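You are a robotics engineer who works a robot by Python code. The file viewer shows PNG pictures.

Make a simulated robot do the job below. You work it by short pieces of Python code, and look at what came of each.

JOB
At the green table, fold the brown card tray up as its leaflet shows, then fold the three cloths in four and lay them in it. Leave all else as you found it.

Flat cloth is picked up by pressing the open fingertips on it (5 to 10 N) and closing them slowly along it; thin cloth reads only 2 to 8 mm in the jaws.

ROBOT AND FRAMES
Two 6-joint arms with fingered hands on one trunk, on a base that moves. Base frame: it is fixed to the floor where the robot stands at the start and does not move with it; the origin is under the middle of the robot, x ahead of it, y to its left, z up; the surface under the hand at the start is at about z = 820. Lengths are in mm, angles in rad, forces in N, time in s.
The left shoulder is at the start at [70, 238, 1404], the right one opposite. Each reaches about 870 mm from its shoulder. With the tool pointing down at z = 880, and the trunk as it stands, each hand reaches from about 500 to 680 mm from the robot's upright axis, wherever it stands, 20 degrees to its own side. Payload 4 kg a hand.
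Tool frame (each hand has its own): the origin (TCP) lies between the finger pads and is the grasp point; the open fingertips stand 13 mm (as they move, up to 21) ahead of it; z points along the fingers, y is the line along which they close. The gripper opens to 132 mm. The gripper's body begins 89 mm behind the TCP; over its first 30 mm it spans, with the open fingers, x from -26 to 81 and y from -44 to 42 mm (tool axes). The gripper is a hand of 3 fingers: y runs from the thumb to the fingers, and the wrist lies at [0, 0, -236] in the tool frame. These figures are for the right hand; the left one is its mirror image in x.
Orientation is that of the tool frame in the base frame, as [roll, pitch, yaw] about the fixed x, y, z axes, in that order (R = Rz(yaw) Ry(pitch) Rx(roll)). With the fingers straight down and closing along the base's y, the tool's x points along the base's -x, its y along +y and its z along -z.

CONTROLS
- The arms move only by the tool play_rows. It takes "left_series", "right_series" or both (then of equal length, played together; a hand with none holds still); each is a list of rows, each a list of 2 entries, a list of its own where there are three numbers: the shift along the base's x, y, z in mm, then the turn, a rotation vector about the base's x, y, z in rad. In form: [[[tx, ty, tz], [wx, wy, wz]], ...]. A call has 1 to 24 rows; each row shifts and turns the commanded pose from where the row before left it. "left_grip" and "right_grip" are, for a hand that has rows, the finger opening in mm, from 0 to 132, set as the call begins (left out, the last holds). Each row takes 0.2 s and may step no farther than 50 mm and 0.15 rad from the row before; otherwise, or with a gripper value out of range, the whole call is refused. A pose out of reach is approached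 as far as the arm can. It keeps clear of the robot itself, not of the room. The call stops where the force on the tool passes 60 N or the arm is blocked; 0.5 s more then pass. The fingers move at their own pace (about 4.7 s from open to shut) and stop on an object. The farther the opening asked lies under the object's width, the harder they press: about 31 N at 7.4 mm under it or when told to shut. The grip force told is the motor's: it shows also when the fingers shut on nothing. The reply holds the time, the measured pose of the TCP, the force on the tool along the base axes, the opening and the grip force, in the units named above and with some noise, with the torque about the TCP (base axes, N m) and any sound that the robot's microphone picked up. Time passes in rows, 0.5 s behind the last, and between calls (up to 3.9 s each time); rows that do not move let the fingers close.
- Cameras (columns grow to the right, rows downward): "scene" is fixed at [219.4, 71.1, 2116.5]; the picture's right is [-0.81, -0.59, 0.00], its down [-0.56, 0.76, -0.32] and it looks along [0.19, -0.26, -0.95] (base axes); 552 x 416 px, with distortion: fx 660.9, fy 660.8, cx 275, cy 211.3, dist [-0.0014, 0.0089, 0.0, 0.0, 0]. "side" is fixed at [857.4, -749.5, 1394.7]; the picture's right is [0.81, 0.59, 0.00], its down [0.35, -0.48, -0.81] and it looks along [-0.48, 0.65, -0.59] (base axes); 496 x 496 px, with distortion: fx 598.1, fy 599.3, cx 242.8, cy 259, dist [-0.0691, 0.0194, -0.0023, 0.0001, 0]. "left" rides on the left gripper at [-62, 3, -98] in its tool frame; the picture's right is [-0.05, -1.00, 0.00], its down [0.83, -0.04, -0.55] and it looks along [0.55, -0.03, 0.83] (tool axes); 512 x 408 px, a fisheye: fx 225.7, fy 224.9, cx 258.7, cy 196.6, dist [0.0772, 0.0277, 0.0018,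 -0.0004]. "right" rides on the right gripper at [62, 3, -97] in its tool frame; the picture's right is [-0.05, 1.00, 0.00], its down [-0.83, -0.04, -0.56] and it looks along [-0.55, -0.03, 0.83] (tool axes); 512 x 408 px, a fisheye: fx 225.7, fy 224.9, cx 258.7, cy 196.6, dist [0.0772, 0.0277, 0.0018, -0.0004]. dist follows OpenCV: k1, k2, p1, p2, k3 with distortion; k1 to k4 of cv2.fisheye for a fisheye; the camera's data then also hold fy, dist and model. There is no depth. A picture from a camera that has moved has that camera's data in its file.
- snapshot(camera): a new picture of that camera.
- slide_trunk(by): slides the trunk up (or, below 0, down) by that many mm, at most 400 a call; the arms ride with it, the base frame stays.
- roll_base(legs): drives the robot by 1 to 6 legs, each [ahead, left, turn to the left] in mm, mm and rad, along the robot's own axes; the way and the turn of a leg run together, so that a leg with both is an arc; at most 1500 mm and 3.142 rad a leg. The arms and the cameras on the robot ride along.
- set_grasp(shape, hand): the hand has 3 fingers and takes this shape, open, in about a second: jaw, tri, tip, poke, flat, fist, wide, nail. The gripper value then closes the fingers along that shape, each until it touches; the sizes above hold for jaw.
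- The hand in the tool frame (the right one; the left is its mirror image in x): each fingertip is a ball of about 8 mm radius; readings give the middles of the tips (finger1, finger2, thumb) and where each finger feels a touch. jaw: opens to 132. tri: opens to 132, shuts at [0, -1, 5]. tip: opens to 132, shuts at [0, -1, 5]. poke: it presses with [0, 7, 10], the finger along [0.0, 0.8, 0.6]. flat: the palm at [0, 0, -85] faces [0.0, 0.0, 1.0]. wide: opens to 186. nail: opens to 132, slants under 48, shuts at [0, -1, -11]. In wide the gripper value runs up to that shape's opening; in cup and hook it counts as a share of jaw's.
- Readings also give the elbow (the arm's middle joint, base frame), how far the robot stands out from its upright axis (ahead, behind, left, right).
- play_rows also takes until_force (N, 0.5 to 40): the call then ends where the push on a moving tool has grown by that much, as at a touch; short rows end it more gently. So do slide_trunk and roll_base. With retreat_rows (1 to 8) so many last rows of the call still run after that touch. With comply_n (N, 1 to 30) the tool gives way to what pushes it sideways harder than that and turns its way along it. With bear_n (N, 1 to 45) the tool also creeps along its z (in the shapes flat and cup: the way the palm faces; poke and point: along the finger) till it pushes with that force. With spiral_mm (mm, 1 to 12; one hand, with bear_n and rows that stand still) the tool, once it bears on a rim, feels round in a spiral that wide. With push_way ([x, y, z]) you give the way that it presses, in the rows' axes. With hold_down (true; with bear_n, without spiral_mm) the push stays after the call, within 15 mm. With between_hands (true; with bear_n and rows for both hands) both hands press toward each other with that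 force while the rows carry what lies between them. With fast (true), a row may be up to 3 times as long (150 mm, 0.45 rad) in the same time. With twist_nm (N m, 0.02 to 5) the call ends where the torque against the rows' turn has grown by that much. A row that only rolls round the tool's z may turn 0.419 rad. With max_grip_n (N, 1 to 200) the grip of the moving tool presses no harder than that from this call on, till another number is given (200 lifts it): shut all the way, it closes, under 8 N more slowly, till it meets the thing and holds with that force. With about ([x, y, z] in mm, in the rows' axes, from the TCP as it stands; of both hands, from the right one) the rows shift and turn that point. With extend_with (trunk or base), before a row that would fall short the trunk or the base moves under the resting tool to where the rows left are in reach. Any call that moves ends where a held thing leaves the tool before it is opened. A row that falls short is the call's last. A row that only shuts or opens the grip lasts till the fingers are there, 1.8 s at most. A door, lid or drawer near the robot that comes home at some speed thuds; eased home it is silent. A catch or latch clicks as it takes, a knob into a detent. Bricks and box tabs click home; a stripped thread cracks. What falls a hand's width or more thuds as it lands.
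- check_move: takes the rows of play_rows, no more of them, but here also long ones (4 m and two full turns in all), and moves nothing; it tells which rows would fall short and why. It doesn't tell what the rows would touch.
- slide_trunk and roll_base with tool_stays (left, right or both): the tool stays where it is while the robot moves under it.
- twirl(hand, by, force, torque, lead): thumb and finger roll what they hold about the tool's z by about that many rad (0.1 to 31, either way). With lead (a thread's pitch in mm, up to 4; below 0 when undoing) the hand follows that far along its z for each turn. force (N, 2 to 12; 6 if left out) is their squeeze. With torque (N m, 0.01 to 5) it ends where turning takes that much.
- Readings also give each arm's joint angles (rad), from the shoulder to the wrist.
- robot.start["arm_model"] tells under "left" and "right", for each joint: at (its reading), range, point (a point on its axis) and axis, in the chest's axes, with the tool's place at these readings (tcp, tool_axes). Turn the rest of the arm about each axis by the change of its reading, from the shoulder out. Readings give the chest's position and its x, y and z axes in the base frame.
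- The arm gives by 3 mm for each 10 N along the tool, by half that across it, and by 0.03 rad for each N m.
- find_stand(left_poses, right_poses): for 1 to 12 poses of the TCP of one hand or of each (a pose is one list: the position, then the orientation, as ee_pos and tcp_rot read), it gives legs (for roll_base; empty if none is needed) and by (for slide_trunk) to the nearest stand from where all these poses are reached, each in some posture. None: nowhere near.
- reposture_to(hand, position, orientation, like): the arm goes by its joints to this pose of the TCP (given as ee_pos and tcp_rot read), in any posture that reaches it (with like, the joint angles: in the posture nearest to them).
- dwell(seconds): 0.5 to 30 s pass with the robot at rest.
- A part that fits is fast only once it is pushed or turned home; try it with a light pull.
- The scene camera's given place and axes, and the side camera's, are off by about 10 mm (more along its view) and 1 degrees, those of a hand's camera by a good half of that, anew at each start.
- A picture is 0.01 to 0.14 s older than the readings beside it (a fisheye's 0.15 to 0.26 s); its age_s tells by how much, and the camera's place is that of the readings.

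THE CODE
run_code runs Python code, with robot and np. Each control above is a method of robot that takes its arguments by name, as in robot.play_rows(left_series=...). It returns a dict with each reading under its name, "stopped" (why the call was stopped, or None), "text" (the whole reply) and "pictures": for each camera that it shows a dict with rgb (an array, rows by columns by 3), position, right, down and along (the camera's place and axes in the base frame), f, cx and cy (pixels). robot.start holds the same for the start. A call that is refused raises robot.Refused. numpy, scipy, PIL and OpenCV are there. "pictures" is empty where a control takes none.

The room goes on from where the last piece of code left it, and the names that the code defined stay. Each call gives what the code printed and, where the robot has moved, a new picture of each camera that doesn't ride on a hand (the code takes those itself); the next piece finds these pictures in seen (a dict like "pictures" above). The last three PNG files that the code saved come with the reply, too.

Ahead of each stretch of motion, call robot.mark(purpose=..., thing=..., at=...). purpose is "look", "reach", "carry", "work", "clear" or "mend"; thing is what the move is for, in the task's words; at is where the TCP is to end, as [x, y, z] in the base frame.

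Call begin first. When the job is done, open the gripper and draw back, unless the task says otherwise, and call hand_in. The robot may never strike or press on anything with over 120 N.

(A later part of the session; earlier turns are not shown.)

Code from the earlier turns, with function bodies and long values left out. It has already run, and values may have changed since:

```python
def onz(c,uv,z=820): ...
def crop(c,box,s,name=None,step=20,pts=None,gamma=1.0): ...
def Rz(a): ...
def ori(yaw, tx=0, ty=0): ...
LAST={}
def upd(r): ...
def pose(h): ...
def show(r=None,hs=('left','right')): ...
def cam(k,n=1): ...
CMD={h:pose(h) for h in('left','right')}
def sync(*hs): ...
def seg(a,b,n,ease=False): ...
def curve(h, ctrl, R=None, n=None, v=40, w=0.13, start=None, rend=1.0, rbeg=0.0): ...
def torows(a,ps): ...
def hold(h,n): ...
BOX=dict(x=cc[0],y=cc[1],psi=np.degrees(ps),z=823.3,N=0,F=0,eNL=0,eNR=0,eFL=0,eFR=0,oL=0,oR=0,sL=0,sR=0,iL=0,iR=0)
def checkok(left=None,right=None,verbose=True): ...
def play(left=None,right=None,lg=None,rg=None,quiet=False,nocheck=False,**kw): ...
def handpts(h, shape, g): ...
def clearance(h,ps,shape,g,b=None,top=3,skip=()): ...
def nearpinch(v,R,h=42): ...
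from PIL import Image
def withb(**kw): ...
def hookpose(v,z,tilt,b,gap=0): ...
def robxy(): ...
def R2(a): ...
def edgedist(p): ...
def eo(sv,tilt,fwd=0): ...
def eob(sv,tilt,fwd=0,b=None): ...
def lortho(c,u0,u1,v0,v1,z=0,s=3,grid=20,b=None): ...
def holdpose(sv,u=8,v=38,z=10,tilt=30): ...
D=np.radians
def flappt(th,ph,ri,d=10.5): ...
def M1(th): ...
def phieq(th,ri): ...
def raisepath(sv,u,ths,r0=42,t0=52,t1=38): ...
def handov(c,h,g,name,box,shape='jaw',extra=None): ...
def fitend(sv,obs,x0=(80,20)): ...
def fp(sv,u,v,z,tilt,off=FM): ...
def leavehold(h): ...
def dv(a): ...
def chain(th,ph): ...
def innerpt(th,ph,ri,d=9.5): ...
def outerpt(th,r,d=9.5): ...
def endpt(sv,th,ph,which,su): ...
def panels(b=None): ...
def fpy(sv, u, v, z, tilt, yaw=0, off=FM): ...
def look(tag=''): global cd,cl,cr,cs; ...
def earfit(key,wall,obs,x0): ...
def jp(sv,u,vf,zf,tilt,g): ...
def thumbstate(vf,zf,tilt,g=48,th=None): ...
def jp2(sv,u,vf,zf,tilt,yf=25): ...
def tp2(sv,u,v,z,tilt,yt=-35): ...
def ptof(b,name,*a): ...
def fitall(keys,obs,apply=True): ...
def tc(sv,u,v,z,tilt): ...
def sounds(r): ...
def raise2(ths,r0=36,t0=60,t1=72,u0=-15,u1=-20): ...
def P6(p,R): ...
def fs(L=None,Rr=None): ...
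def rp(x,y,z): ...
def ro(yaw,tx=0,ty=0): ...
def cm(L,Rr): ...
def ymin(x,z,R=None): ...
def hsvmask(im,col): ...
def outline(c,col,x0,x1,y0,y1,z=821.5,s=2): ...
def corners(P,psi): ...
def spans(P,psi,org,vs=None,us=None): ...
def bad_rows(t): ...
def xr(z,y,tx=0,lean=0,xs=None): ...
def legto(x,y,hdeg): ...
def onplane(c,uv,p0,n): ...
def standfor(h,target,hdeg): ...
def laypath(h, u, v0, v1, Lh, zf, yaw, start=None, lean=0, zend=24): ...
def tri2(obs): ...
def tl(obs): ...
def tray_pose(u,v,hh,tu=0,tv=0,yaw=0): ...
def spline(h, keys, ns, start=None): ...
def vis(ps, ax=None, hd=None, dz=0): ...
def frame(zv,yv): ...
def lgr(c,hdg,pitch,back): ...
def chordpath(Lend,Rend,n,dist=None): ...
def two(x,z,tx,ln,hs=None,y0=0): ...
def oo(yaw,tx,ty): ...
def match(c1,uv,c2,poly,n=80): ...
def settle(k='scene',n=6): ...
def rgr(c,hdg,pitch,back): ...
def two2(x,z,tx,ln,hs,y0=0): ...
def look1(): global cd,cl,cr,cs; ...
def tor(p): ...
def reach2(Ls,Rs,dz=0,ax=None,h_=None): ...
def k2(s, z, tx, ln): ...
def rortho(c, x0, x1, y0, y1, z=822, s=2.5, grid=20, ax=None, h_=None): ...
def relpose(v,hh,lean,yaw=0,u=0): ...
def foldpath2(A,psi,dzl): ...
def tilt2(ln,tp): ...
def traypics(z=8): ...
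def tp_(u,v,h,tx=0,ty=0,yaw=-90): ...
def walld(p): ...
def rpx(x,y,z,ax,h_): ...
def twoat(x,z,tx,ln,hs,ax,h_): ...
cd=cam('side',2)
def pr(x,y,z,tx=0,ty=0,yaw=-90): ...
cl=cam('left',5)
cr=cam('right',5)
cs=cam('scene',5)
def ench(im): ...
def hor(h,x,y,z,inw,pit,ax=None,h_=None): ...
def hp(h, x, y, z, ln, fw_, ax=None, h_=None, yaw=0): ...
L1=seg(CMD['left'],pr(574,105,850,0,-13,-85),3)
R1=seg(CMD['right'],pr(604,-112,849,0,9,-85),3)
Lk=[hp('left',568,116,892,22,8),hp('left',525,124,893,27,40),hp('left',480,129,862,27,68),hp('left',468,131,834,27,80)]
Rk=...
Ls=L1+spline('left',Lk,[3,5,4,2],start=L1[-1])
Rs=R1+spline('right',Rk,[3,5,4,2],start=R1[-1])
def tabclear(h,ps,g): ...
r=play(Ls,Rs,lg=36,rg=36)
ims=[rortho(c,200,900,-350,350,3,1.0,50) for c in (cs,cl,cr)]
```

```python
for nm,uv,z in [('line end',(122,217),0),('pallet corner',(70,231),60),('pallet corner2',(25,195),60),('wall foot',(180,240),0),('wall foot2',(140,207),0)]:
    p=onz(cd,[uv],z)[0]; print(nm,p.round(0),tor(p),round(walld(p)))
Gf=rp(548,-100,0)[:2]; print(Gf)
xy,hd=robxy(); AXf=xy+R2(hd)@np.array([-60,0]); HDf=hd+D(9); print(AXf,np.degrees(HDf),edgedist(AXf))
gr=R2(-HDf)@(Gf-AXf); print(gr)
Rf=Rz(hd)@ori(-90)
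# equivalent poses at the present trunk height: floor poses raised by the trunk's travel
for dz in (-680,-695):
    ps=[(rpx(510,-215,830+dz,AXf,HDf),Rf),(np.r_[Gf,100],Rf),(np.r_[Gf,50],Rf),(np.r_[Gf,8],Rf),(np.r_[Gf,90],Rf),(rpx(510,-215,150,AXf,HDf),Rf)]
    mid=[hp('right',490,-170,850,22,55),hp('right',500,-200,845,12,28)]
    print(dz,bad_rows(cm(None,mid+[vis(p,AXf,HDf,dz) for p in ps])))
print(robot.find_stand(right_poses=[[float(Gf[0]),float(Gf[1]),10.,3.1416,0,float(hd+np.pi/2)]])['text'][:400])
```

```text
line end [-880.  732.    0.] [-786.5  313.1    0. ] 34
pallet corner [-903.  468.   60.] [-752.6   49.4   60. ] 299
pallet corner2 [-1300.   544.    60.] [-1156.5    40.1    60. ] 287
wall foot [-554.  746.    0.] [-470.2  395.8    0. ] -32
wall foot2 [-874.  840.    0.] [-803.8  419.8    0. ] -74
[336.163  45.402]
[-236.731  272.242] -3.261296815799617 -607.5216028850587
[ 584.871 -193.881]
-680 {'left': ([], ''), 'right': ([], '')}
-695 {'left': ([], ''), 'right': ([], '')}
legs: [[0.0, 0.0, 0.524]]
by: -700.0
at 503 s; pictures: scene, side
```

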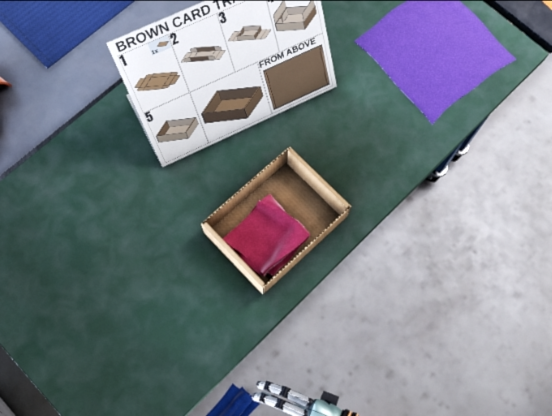

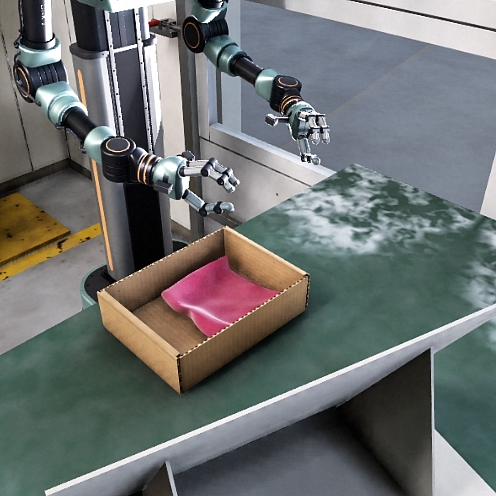

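```python
robot.mark(purpose='mend',thing='blue cloth',at=[float(Gf[0]),float(Gf[1]),15.])
r=upd(robot.roll_base(legs=[legto(AXf[0],AXf[1],np.degrees(HDf))])); sync(); print(r['stopped'],LAST['robot x, y, heading'])
Rf=Rz(hd)@ori(-90)
Rs=spline('right',[hp('right',492,-172,845,20,50),(rp(510,-215,835),Rf)],[5,8])
Ls=spline('left',[hp('left',495,165,870,22,52),hp('left',520,200,900,13,22)],[5,6])
print([tabclear('right',p,60) for p in Rs[::3]],[tabclear('left',p,36) for p in Ls[::3]])
print([tabclear('right',(np.r_[Rs[-1][0][:2],z],Rs[-1][1]),60) for z in (780,700,570)],[tabclear('left',(np.r_[Ls[-1][0][:2],z],Ls[-1][1]),36) for z in (800,700,570)])
r=play(Ls,Rs,rg=60)
print(LAST['left_elbow'],walld(LAST['left_elbow']),tor(LAST['left_elbow']),tor(LAST['right_elbow']))
look()
Image.fromarray(np.hstack([crop(cl,(0,0,512,408),1.6,step=40,gamma=0.7),crop(cr,(0,0,512,408),1.6,step=40,gamma=0.7)])).save('a.png')
```

```text
None [-240.4, 271.2, -0.059]
[(96.0, 'f2d0'), (84.2, 'f2d0'), (67.1, 'f2d0'), (48.3, 'f2d0'), (35.5, 'f1d2')] [(136.4, 'f2d0'), (125.3, 'f2d0'), (118.3, 'f2d0'), (114.1, 'f2d0')]
[(20.7, 'f1p0'), (32.8, 'f1p2'), (23.8, 'wrist')] [(75.2, 'f2m0'), (82.0, 'f1p0'), (143.3, 'palm')]
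t 507.7 stopped: None
  left [290.5 440.5 900.1] [2.745 0.215 1.428] F [-0.2 -0.4  0.1] T [ 0.05 -0.01  0.02] gap 37.0 0.0
  right [256.2  26.3 835.4] [-3.14   0.     1.361] F [-0.1 -0.1  0.3] T [ 0.02 -0.02 -0.01] gap 59.6 0.0
  > left joints allow a turn about the tool's z of: [2.967, -2.793]
  > right joints allow a turn about the tool's z of: [2.793, -3.142]
[-68.0, 522.0, 954.0] 110.73400000000004 [157.3 260.5 954. ] [ 207.5 -216.3  973. ]
at 508 s; pictures: scene, side, a.png
```

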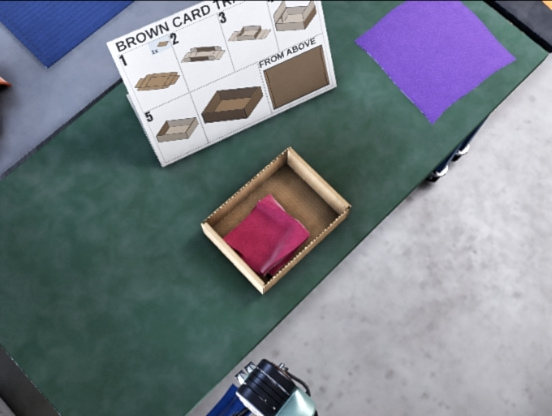

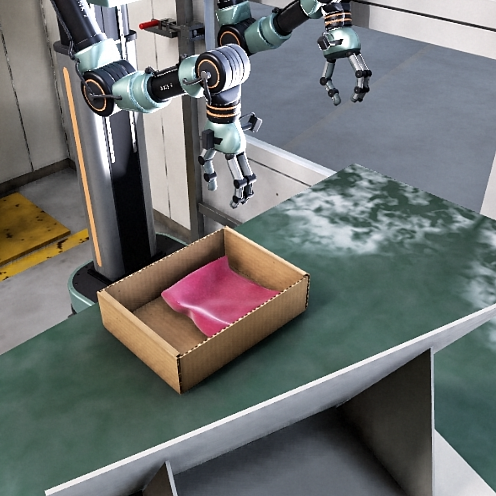

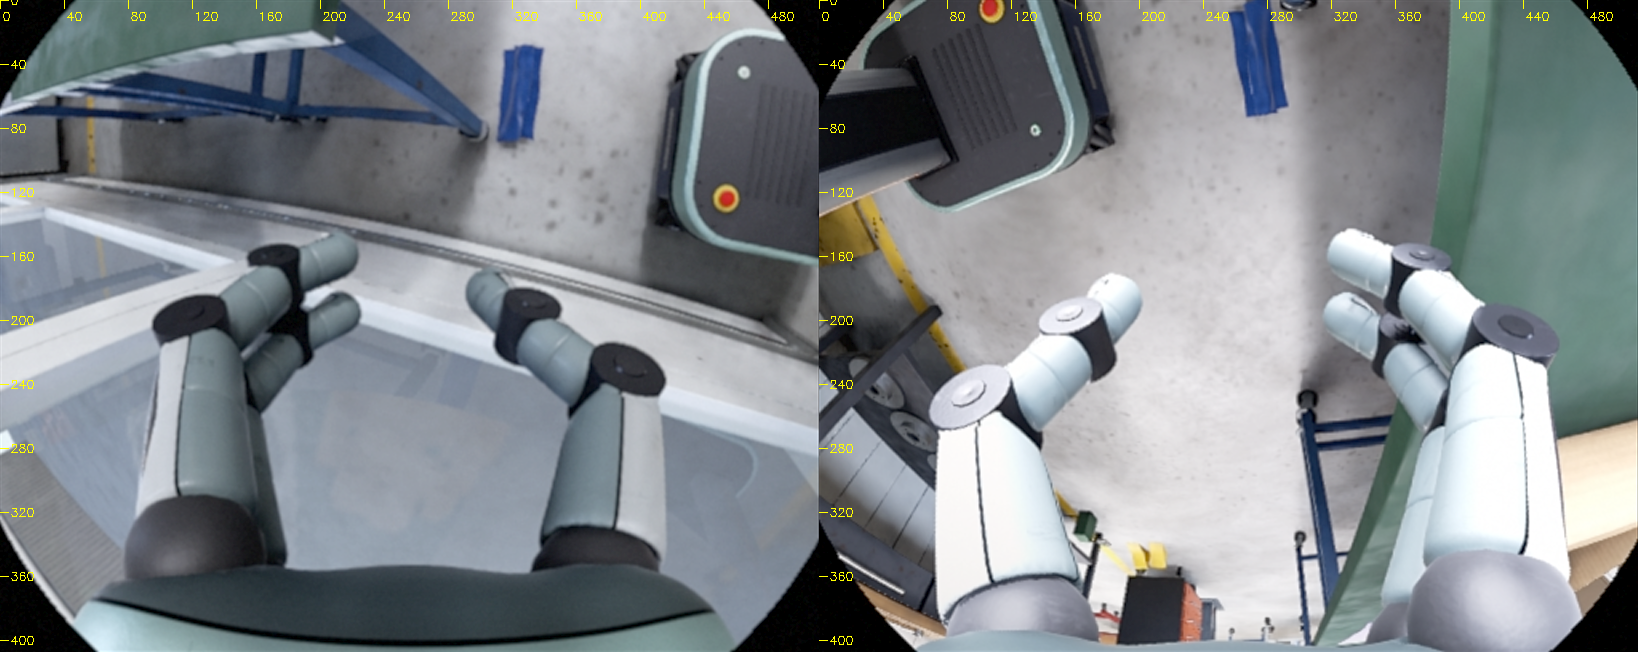

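```python
Image.fromarray(crop(cr,(340,0,512,408),2.5,gamma=0.8)).save('a.png')
for uv in [(416,20),(413,100),(398,215),(330,385)]:
    p=onz(cr,[uv],820.3)[0]; print(uv,tor(p),round(edgedist(p),1))
print(tabclear('right',(np.r_[pose('right')[0][:2],590],pose('right')[1]),60),edgedist(pose('right')[0]))
```

```text
(416, 20) [ 598.9 -149.2  820.3] -0.1
(413, 100) [ 598.  -188.1  820.3] 3.0
(398, 215) [ 598.1 -266.1  820.3] 11.0
(330, 385) [ 560.6 -825.7  820.3] 30.5
(23.5, 'wrist') -81.64760000000001
at 508 s; pictures: a.png
```

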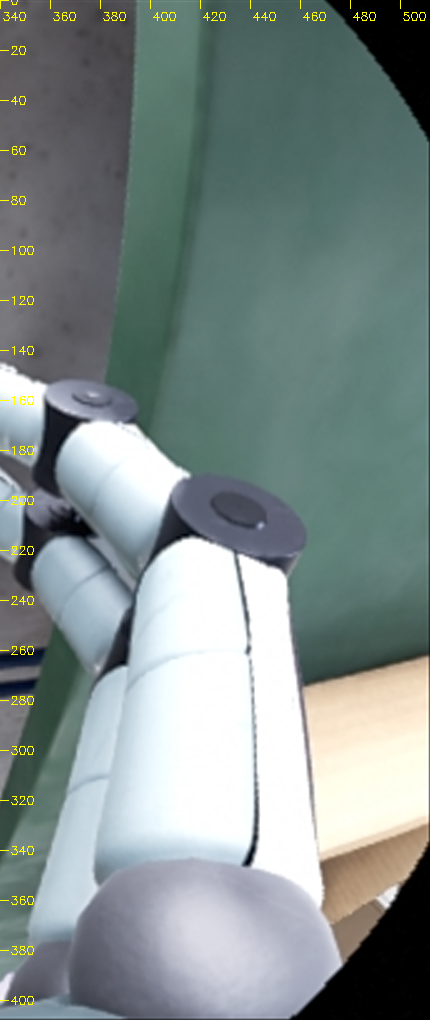

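```python
r=upd(robot.slide_trunk(by=-400)); sync(); show(r)
if not r['stopped']:
    r=upd(robot.slide_trunk(by=-220)); sync(); show(r)
print(LAST['chest position'],LAST['left_elbow'],LAST['right_elbow'])
look()
Image.fromarray(np.hstack([crop(cl,(0,0,512,408),1.6,step=40,gamma=0.7),crop(cr,(0,0,512,408),1.6,step=40,gamma=0.7)])).save('a.png')
ims=[rortho(c,480,720,-260,100,5,2) for c in (cl,cr)]
Image.fromarray((255*(np.hstack(ims)/255.)**0.7).astype(np.uint8)).save('b.png')
```

```text
t 513.2 stopped: None
  left [290.7 440.3 500.3] [2.747 0.215 1.428] F [-0.4 -0.4  0.5] T [ 0.08 -0.01  0.03] gap 37.0 0.1
  right [256.1  26.7 436. ] [-3.142  0.     1.361] F [-0.1 -0.2  0.4] T [ 0.03 -0.02  0.  ] gap 59.6 0.1
t 516.4 stopped: None
  left [290.3 440.8 280.2] [2.747 0.213 1.428] F [-0.1 -0.3  0. ] T [ 0.03 -0.01  0.02] gap 37.0 0.0
  right [256.1  26.6 215.8] [-3.142  0.     1.361] F [ 0.1 -0.4  0.3] T [0.06 0.02 0.  ] gap 59.6 0.1
[-239.6, 274.6, 642.1] [-66.0, 522.0, 334.0] [-45.0, 43.0, 353.0]
at 516 s; pictures: scene, side, a.png, b.png
```

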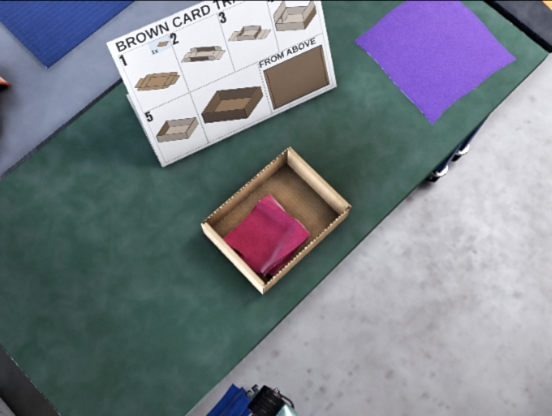

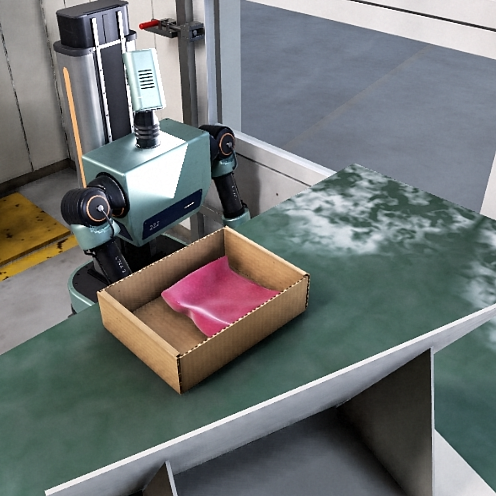

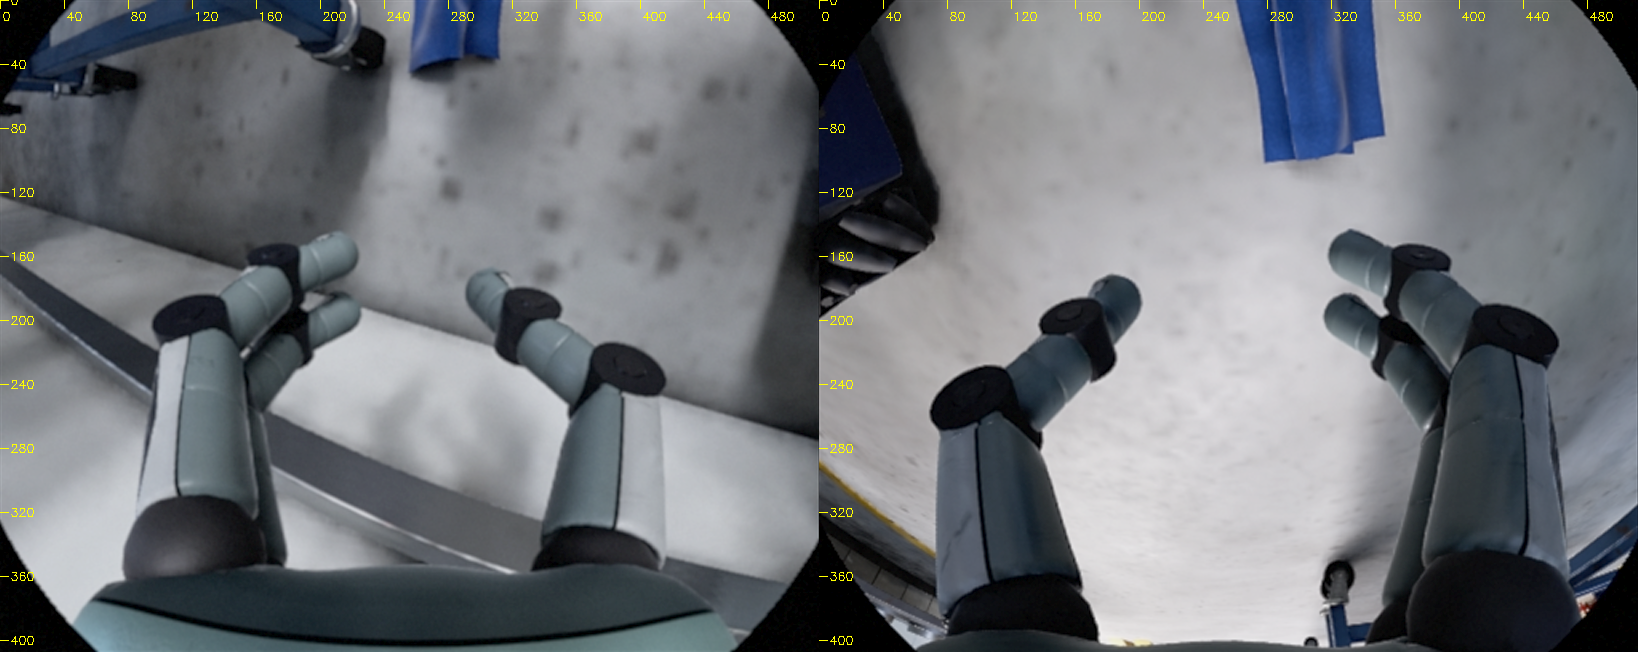

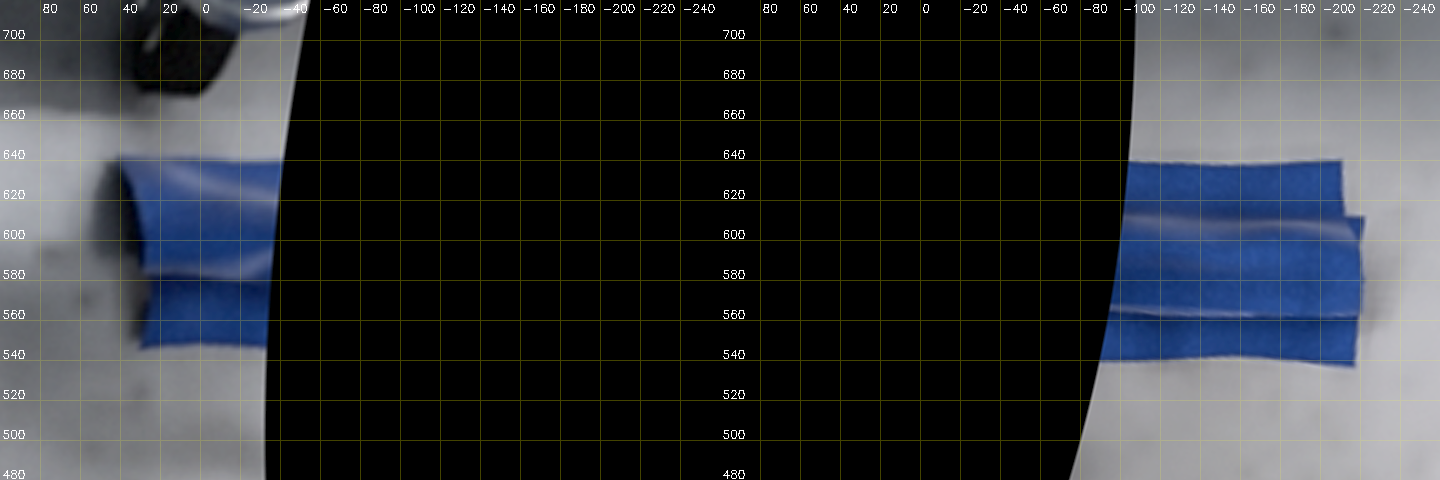

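```python
Rf=ro(-90)
rows=curve('right',[rp(575,-200,200),rp(585,-196,140)],Rf,n=4)
r=play(right=rows,quiet=True)
r=upd(robot.slide_trunk(by=-68)); sync(); show(r); print(LAST['chest position'],tor(LAST['left_elbow']),tor(LAST['right_elbow']))
cr=cam('right',4); cl=cam('left',2)
Image.fromarray(crop(cr,(130,0,400,220),4,gamma=0.6)).save('a.png')
Image.fromarray((255*(rortho(cr,520,660,-250,-120,6,5,10)/255.)**0.6).astype(np.uint8)).save('b.png')
```

```text
t 518.7 stopped: None
  left [290.6 440.4 254.8] [2.745 0.213 1.428] F [ 0.  -0.3  0.1] T [0.03 0.02 0.01] gap 37.0 0.0
  right [331.8  41.1 113.8] [3.141 0.005 1.508] F [-0.1 -0.2  0.2] T [ 0.04 -0.02  0.  ] gap 59.6 0.1
  > left hand out of reach, approached as far as the arm can: row 1 (row 1: the arm would meet the robot's body; short by 42.0 mm and 0.0 rad)
[-239.5, 274.6, 616.3] [159.4 259.6 308. ] [ 267.2 -209.8  364. ]
at 519 s; pictures: scene, side, a.png, b.png
```

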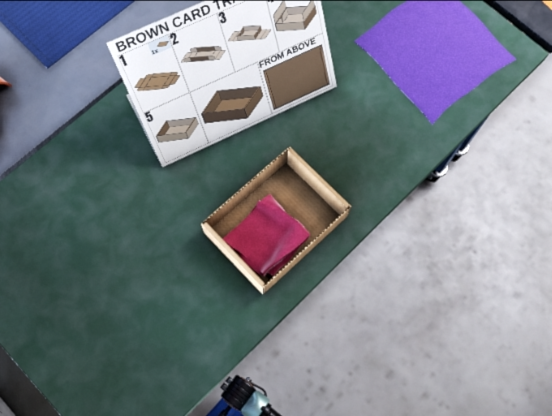

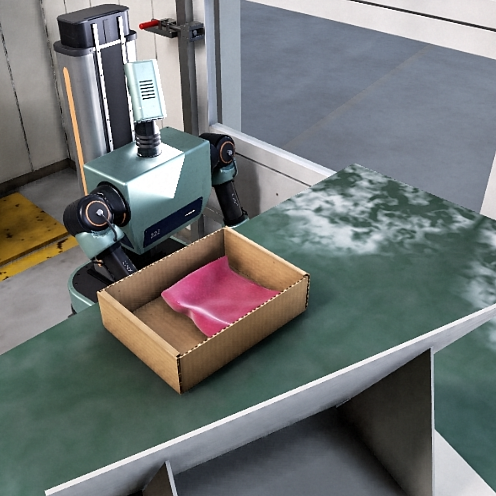

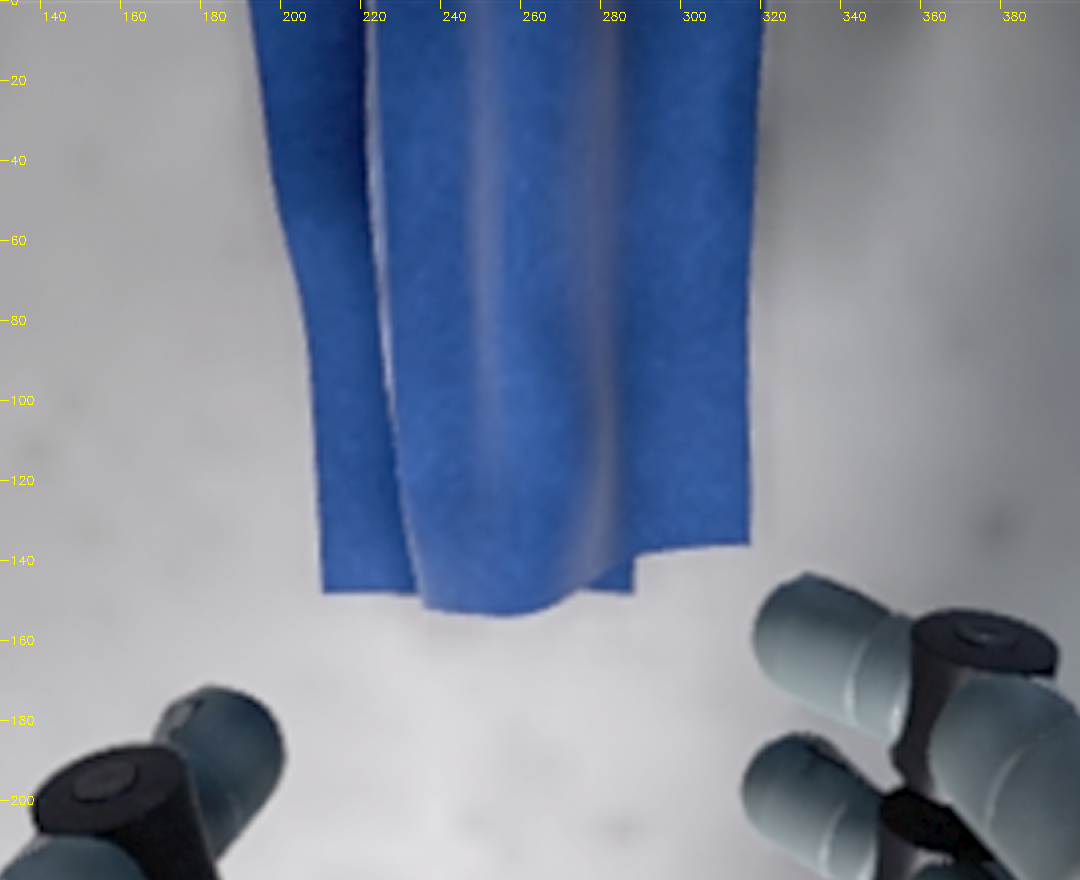

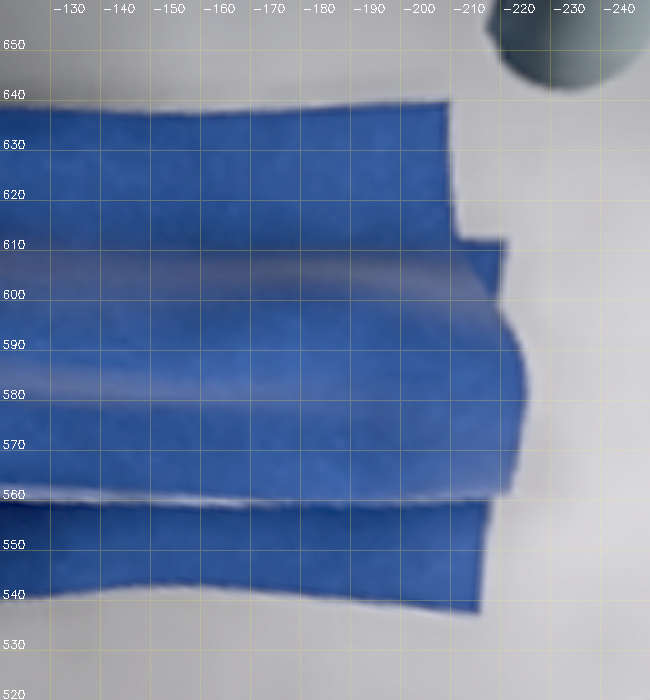

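```python
Pf=(rp(571,-198,18),ro(-90))
print(robot.check_move(right_series=torows(CMD['right'],[(rp(571,-198,60),Pf[1]),Pf,(rp(571,-198,9),Pf[1])]))['text'][:300])
rows=[(CMD['right'][0]+(Pf[0]-CMD['right'][0])*s,Pf[1]) for s in (0.3,0.58,0.8,0.93,1)]
r=play(right=rows,rg=37)
cr=cam('right',2); Image.fromarray(crop(cr,(130,40,400,260),3,gamma=0.6)).save('a.png')
```

```text
every row is in reach
right fingertips at the last pose, as now bent (base frame): [[356.0, 49.0, 3.0], [355.0, 25.0, 3.0], [279.0, 42.0, 4.0]]
t 520.0 stopped: None
  right [317.2  40.1  18. ] [ 3.142 -0.007  1.508] F [-0.4 -0.2  1. ] T [ 0.05 -0.04  0.  ] gap 35.1 0.1
  > right joints allow a turn about the tool's z of: [2.967, -2.967]
at 520 s; pictures: scene, side, a.png
```

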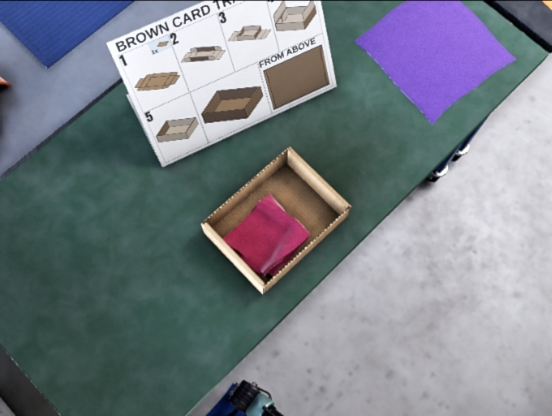

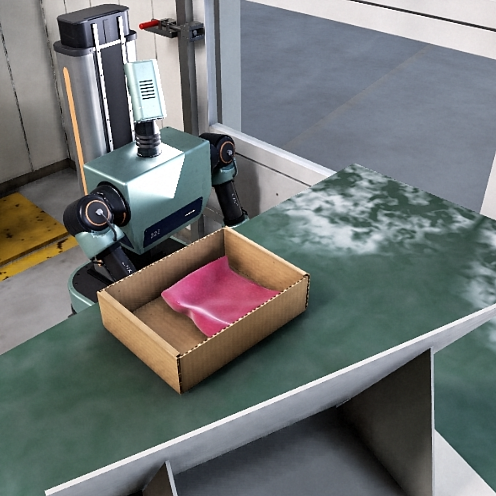

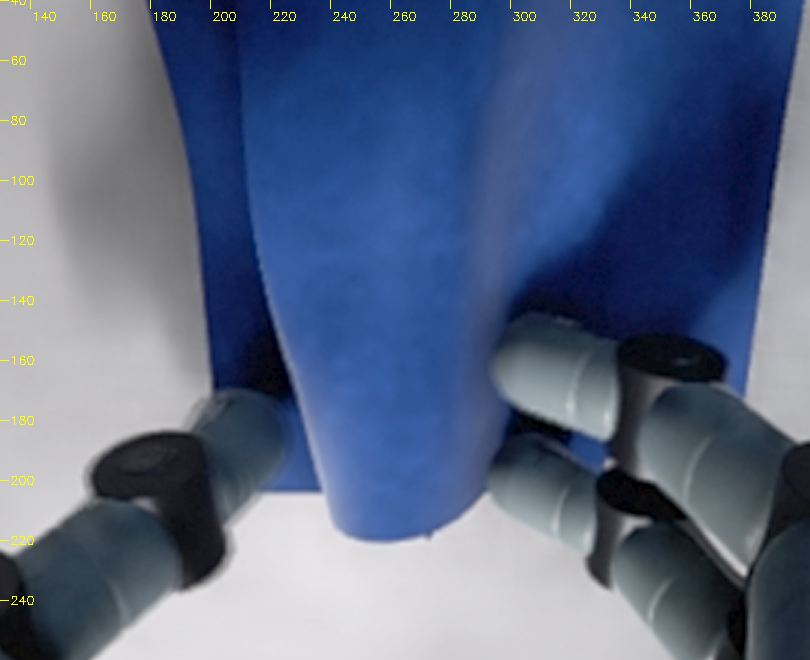

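```python
r=play(right=hold('right',8),rg=0,max_grip_n=15)
cr=cam('right',1); a=crop(cr,(130,40,400,260),3,gamma=0.6)
Pu=(rp(500,-215,225),ro(-90))
rows=curve('right',[rp(571,-198,130),rp(520,-210,200),Pu[0]],Pu[1],n=7)
r=play(right=rows); print(LAST['right_fingertips'],tor(LAST['right_elbow']))
cr=cam('right',1); cl=cam('left',1)
Image.fromarray(np.hstack([a,crop(cr,(100,0,420,260),660/260,gamma=0.6)[:660]])).save('a.png')
```

```text
t 524.2 stopped: None
  right [318.4  40.3  19. ] [ 3.14  -0.009  1.508] F [0.5 0.6 4.3] T [ 0.06 -0.06  0.  ] gap 0.0 15.2
  > right joints allow a turn about the tool's z of: [2.967, -2.967]
right hand would fall short: row 7 (row 7: joint 5 at its end (1 is at the shoulder); short by 28.0 mm and 0.0 rad; the last pose is in reach with the trunk moved by 50.0 mm; with extend_with the robot looks for a place from which the rows are in reach)
right fingertips at the last pose, as now bent (base frame): [[253.0, 38.0, 217.0], [254.0, 14.0, 218.0], [237.0, 27.0, 219.0]]
Traceback (most recent call last):
  File "code309", line 6, in <module>
    r=play(right=rows); print(LAST['right_fingertips'],tor(LAST['right_elbow']))
  File "code22", line 16, in play
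    if not nocheck and not checkok(left,right): raise RuntimeError('out of reach, nothing moved')
                                                ^^^^^^^^^^^^^^^^^^^^^^^^^^^^^^^^^^^^^^^^^^^^^^^^^
RuntimeError: out of reach, nothing moved
at 524 s; pictures: scene, side
```

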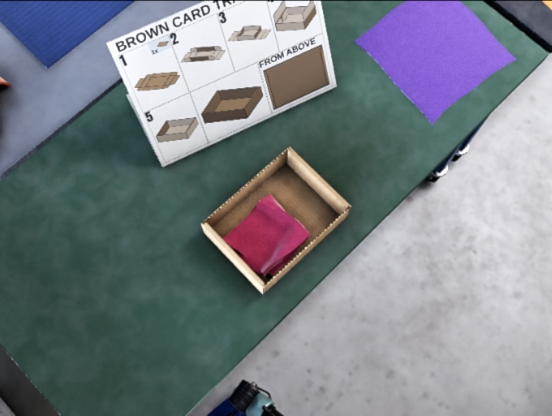

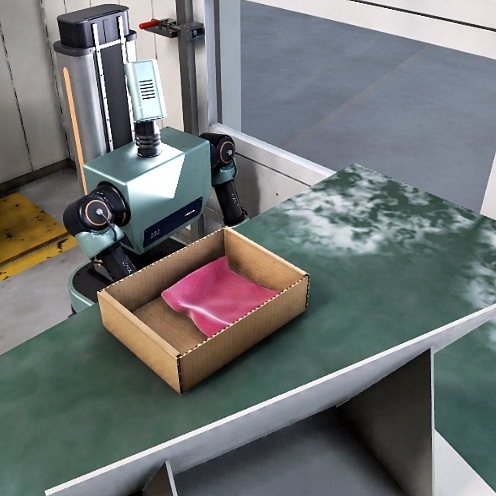

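```python
Pu=(rp(500,-215,185),ro(-90,10,0))
rows=curve('right',[rp(571,-198,120),rp(525,-208,170),Pu[0]],Pu[1],n=6)
r=play(right=rows); print(LAST['right_fingertips'],tor(LAST['right_elbow']))
cr=cam('right',1); cl=cam('left',1)
Image.fromarray(np.hstack([a,crop(cr,(100,0,420,260),660/260+0.01,gamma=0.6)[:660]])).save('a.png')
print([tabclear('right',(np.r_[pose('right')[0][:2],z],pose('right')[1]),0) for z in (780,700,570)])
```

```text
t 526.3 stopped: None
  right [245.2  26.6 184.2] [2.971 0.    1.513] F [-0.1 -0.4  0. ] T [0.07 0.   0.01] gap 0.0 14.9
  > right joints allow a turn about the tool's z of: [2.967, -2.967]
[[12.0, 7.2, 6.6], [-11.8, 9.5, 6.2], [0.7, -9.2, 4.9]] [ 161.2 -213.1  309. ]
[(58.0, 'f2p0'), (62.1, 'f2p3'), (74.4, 'wrist')]
at 527 s; pictures: scene, side, a.png
```

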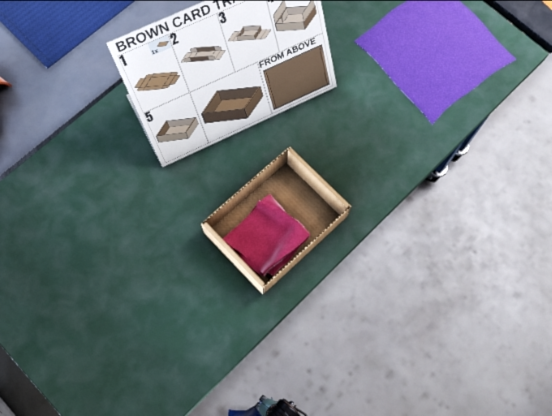

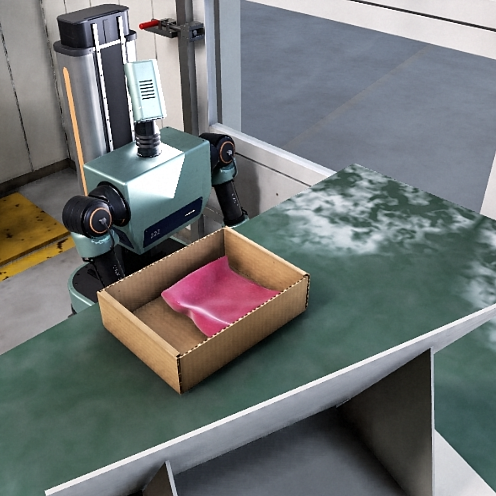

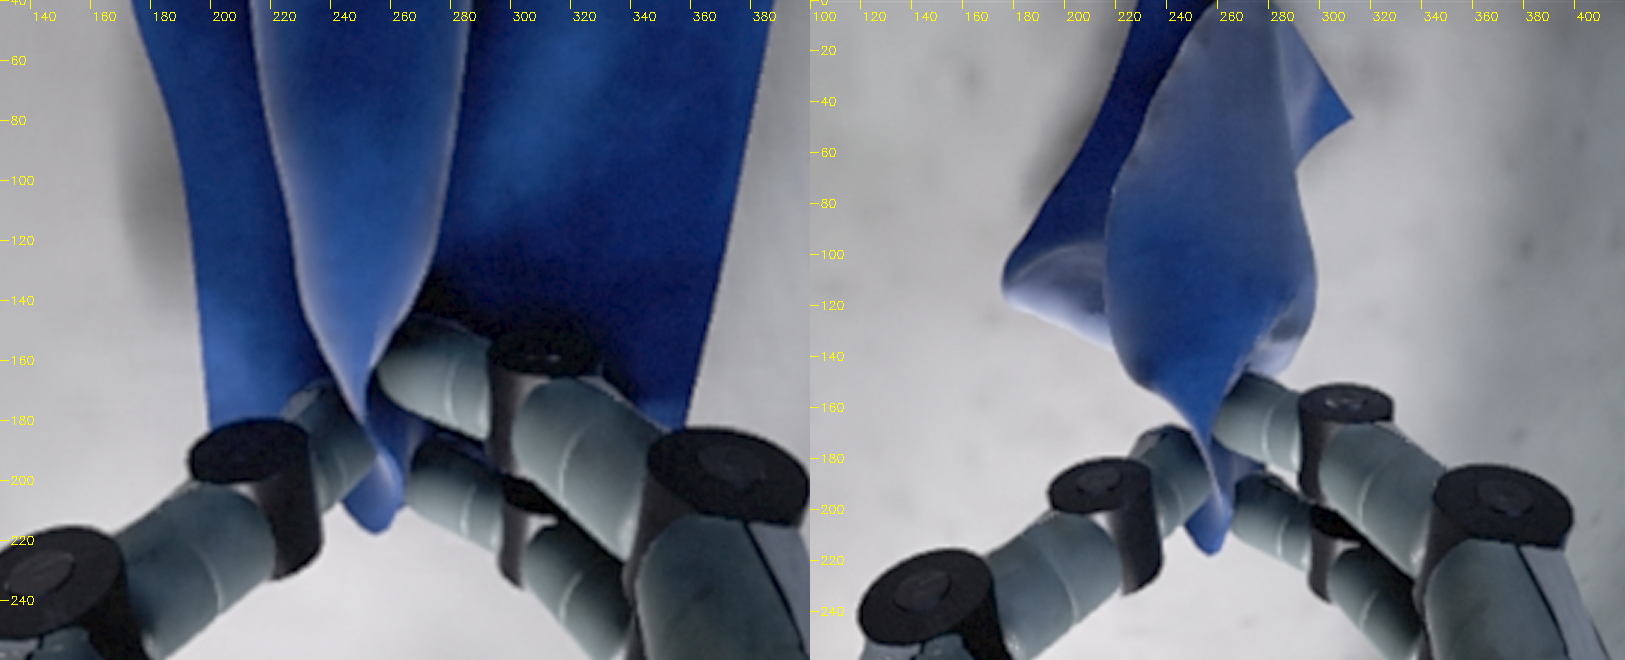

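```python
robot.mark(purpose='mend',thing='blue cloth',at=[480.,-10.,1185.])
r=upd(robot.slide_trunk(by=400)); sync(); show(r,['right'])
if not r['stopped']:
    r=upd(robot.slide_trunk(by=350)); sync(); show(r)
print(LAST['chest position'])
look1()
Image.fromarray(np.hstack([crop(cl,(0,0,512,408),1.6,step=40,gamma=0.7),crop(cr,(0,0,512,408),1.6,step=40,gamma=0.7)])).save('a.png')
Image.fromarray(crop(cd,(150,80,330,260),4,gamma=0.7)).save('b.png')
```

```text
t 532.0 stopped: None
  right [246.2  26.7 582.5] [ 2.972 -0.002  1.513] F [-0.3 -0.5 -0.2] T [ 0.09 -0.05  0.01] gap 0.0 15.6
t 536.8 stopped: None
  left [ 290.3  440.5 1003.5] [2.747 0.215 1.428] F [-0.3 -0.3  0.2] T [ 0.03 -0.02  0.01] gap 37.0 0.1
  right [246.6  27.1 933. ] [ 2.97  -0.002  1.513] F [-0.3 -0.5  0. ] T [ 0.09 -0.05  0.  ] gap 0.0 14.6
[-238.4, 274.5, 1366.7]
at 537 s; pictures: scene, side, a.png, b.png
```

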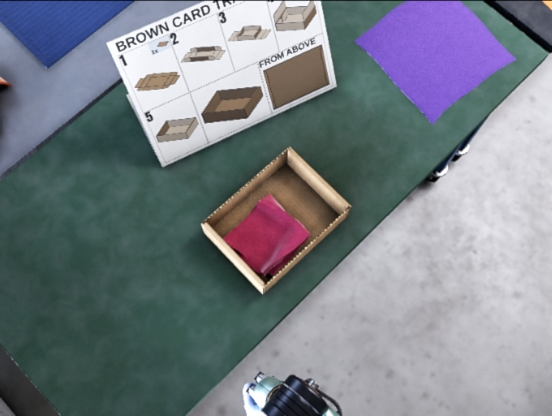

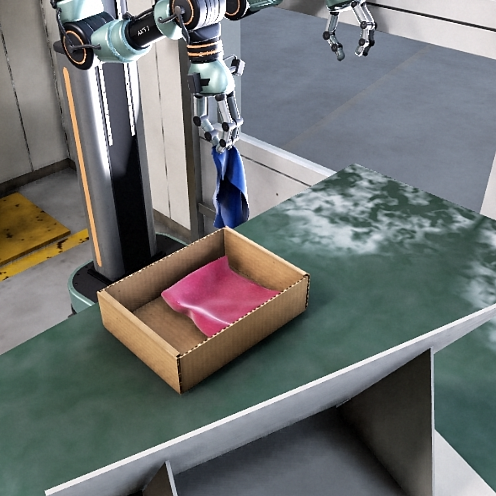

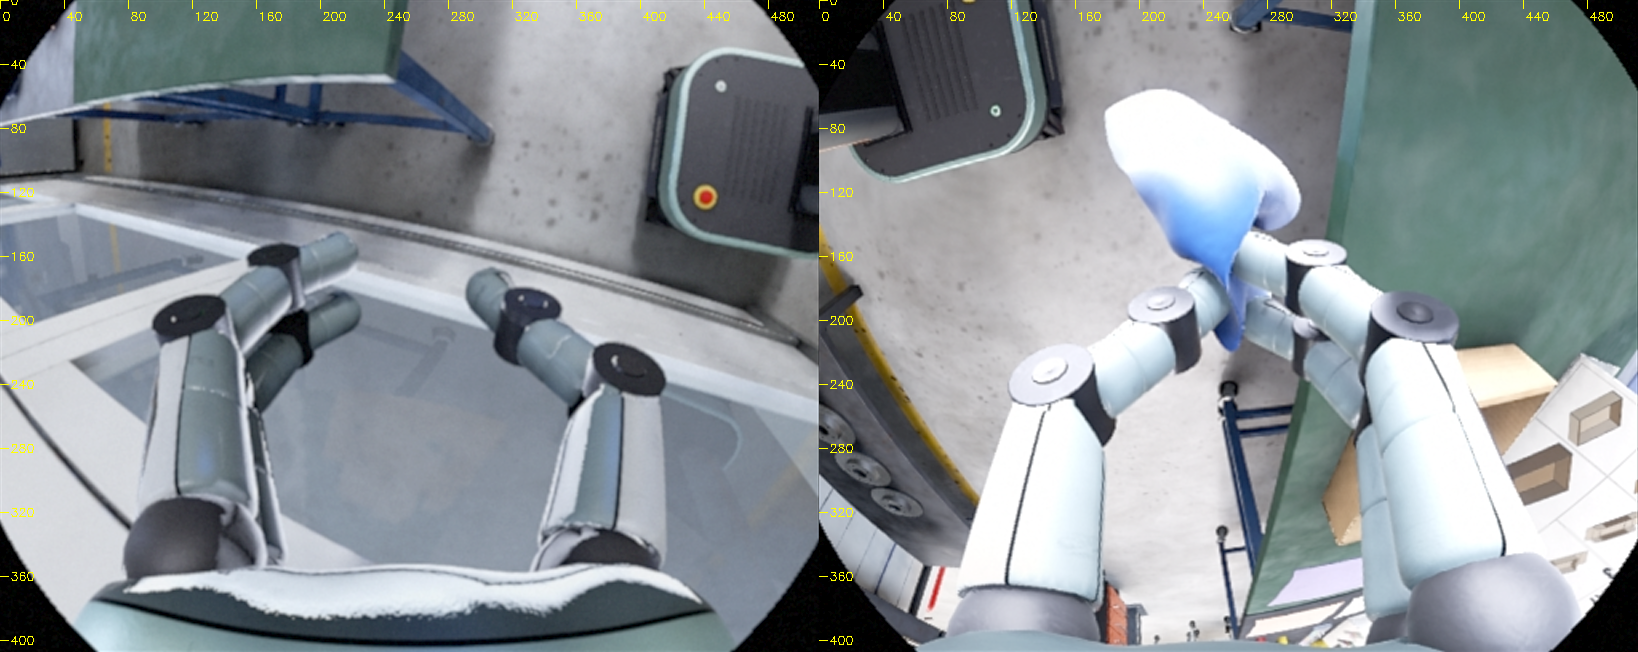

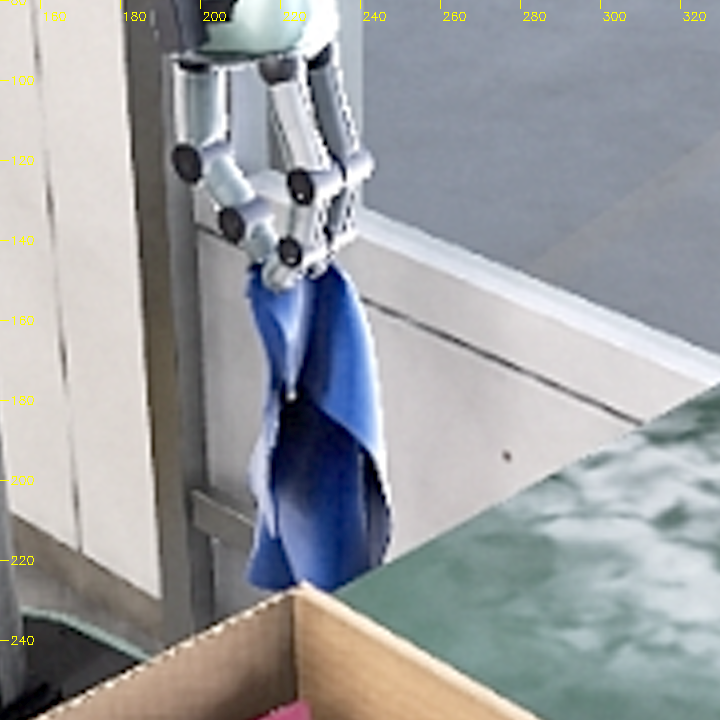

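```python
Rend=(rp(640,-65,1188),ro(0,30,28))
keys=[(rp(510,-200,1050),ro(-65,22,5)),(rp(540,-160,1160),ro(-35,33,15)),Rend]
rows=spline('right',keys,[4,5,5])
print(checkok(None,rows))
if checkok(None,rows,False):
    r=play(right=rows)
    r=upd(robot.roll_base(legs=[legto(-112,135,-6)])); sync(); show(r); print(LAST['robot x, y, heading'])
    look1()
    Image.fromarray(np.hstack([crop(cd,(260,0,440,230),3.6,gamma=0.7),crop(cs,(50,200,230,416),3.6*230/216,gamma=0.7)[:828]])).save('b.png')
    Image.fromarray(crop(cr,(100,0,420,300),2.6,gamma=0.8)).save('a.png')
```

```text
right hand would fall short: row 6, 7 (row 6: joint 5 at its end (1 is at the shoulder); short by 17.0 mm and 0.07 rad; another posture of the arm reaches the last pose; with extend_with the robot looks for a place from which the rows are in reach)
right fingertips at the last pose, as now bent (base frame): [[386.0, 179.0, 1181.0], [406.0, 177.0, 1193.0], [396.0, 162.0, 1181.0]]
False
at 537 s; pictures: scene, side
```

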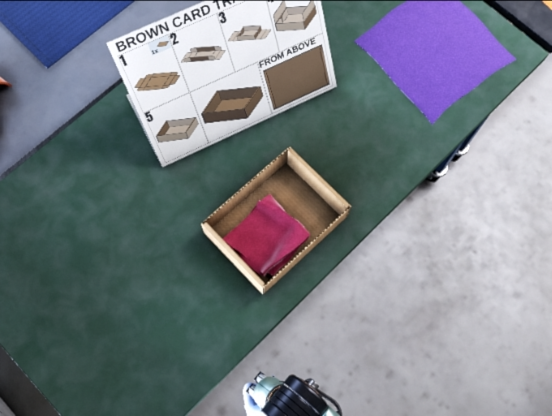

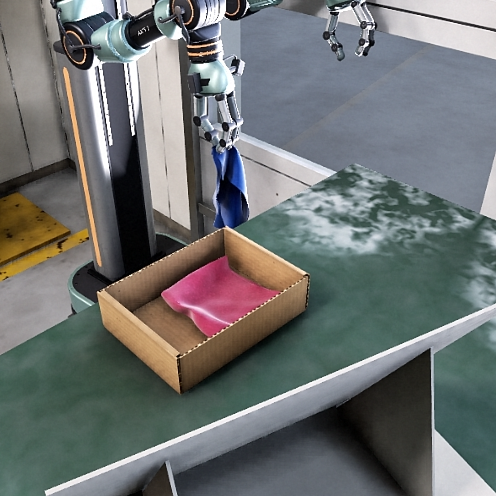

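```python
for f1,f2 in [(28,40),(32,45),(36,50)]:
    keys=[(rp(520,-200,1050),ro(-68,f1,6)),(rp(555,-160,1160),ro(-38,f2,18)),Rend]
    rows=spline('right',keys,[5,5,6])
    if checkok(None,rows,False): break
print(f1,f2,checkok(None,rows))
if checkok(None,rows,False):
    r=play(right=rows)
    r=upd(robot.roll_base(legs=[legto(-112,135,-6)])); sync(); show(r); print(LAST['robot x, y, heading'])
    look1()
    Image.fromarray(np.hstack([crop(cd,(260,0,440,230),3.6,gamma=0.7),crop(cs,(50,186,230,416),3.6,gamma=0.7)])).save('b.png')
    Image.fromarray(crop(cr,(100,0,420,300),2.6,gamma=0.8)).save('a.png')
```

```text
28 40 True
t 541.7 stopped: None
  right [ 394.2  168.  1188.6] [2.649 0.466 2.96 ] F [-0.6 -0.6 -0.2] T [ 0.1  -0.08  0.  ] gap 0.0 14.5
  > right joints allow a turn about the tool's z of: [4.189, -1.571]
t 543.9 stopped: None
  left [ 427.8  279.4 1004. ] [2.747 0.215 1.382] F [-0.6 -0.3  0.1] T [ 0.04 -0.07  0.02] gap 37.0 0.0
  right [ 518.3    1.8 1188.3] [2.649 0.464 2.915] F [-0.7 -0.8  0. ] T [ 0.12 -0.08  0.02] gap 0.0 14.8
[-113.5, 139.3, -0.105]
at 544 s; pictures: scene, side, b.png, a.png
```

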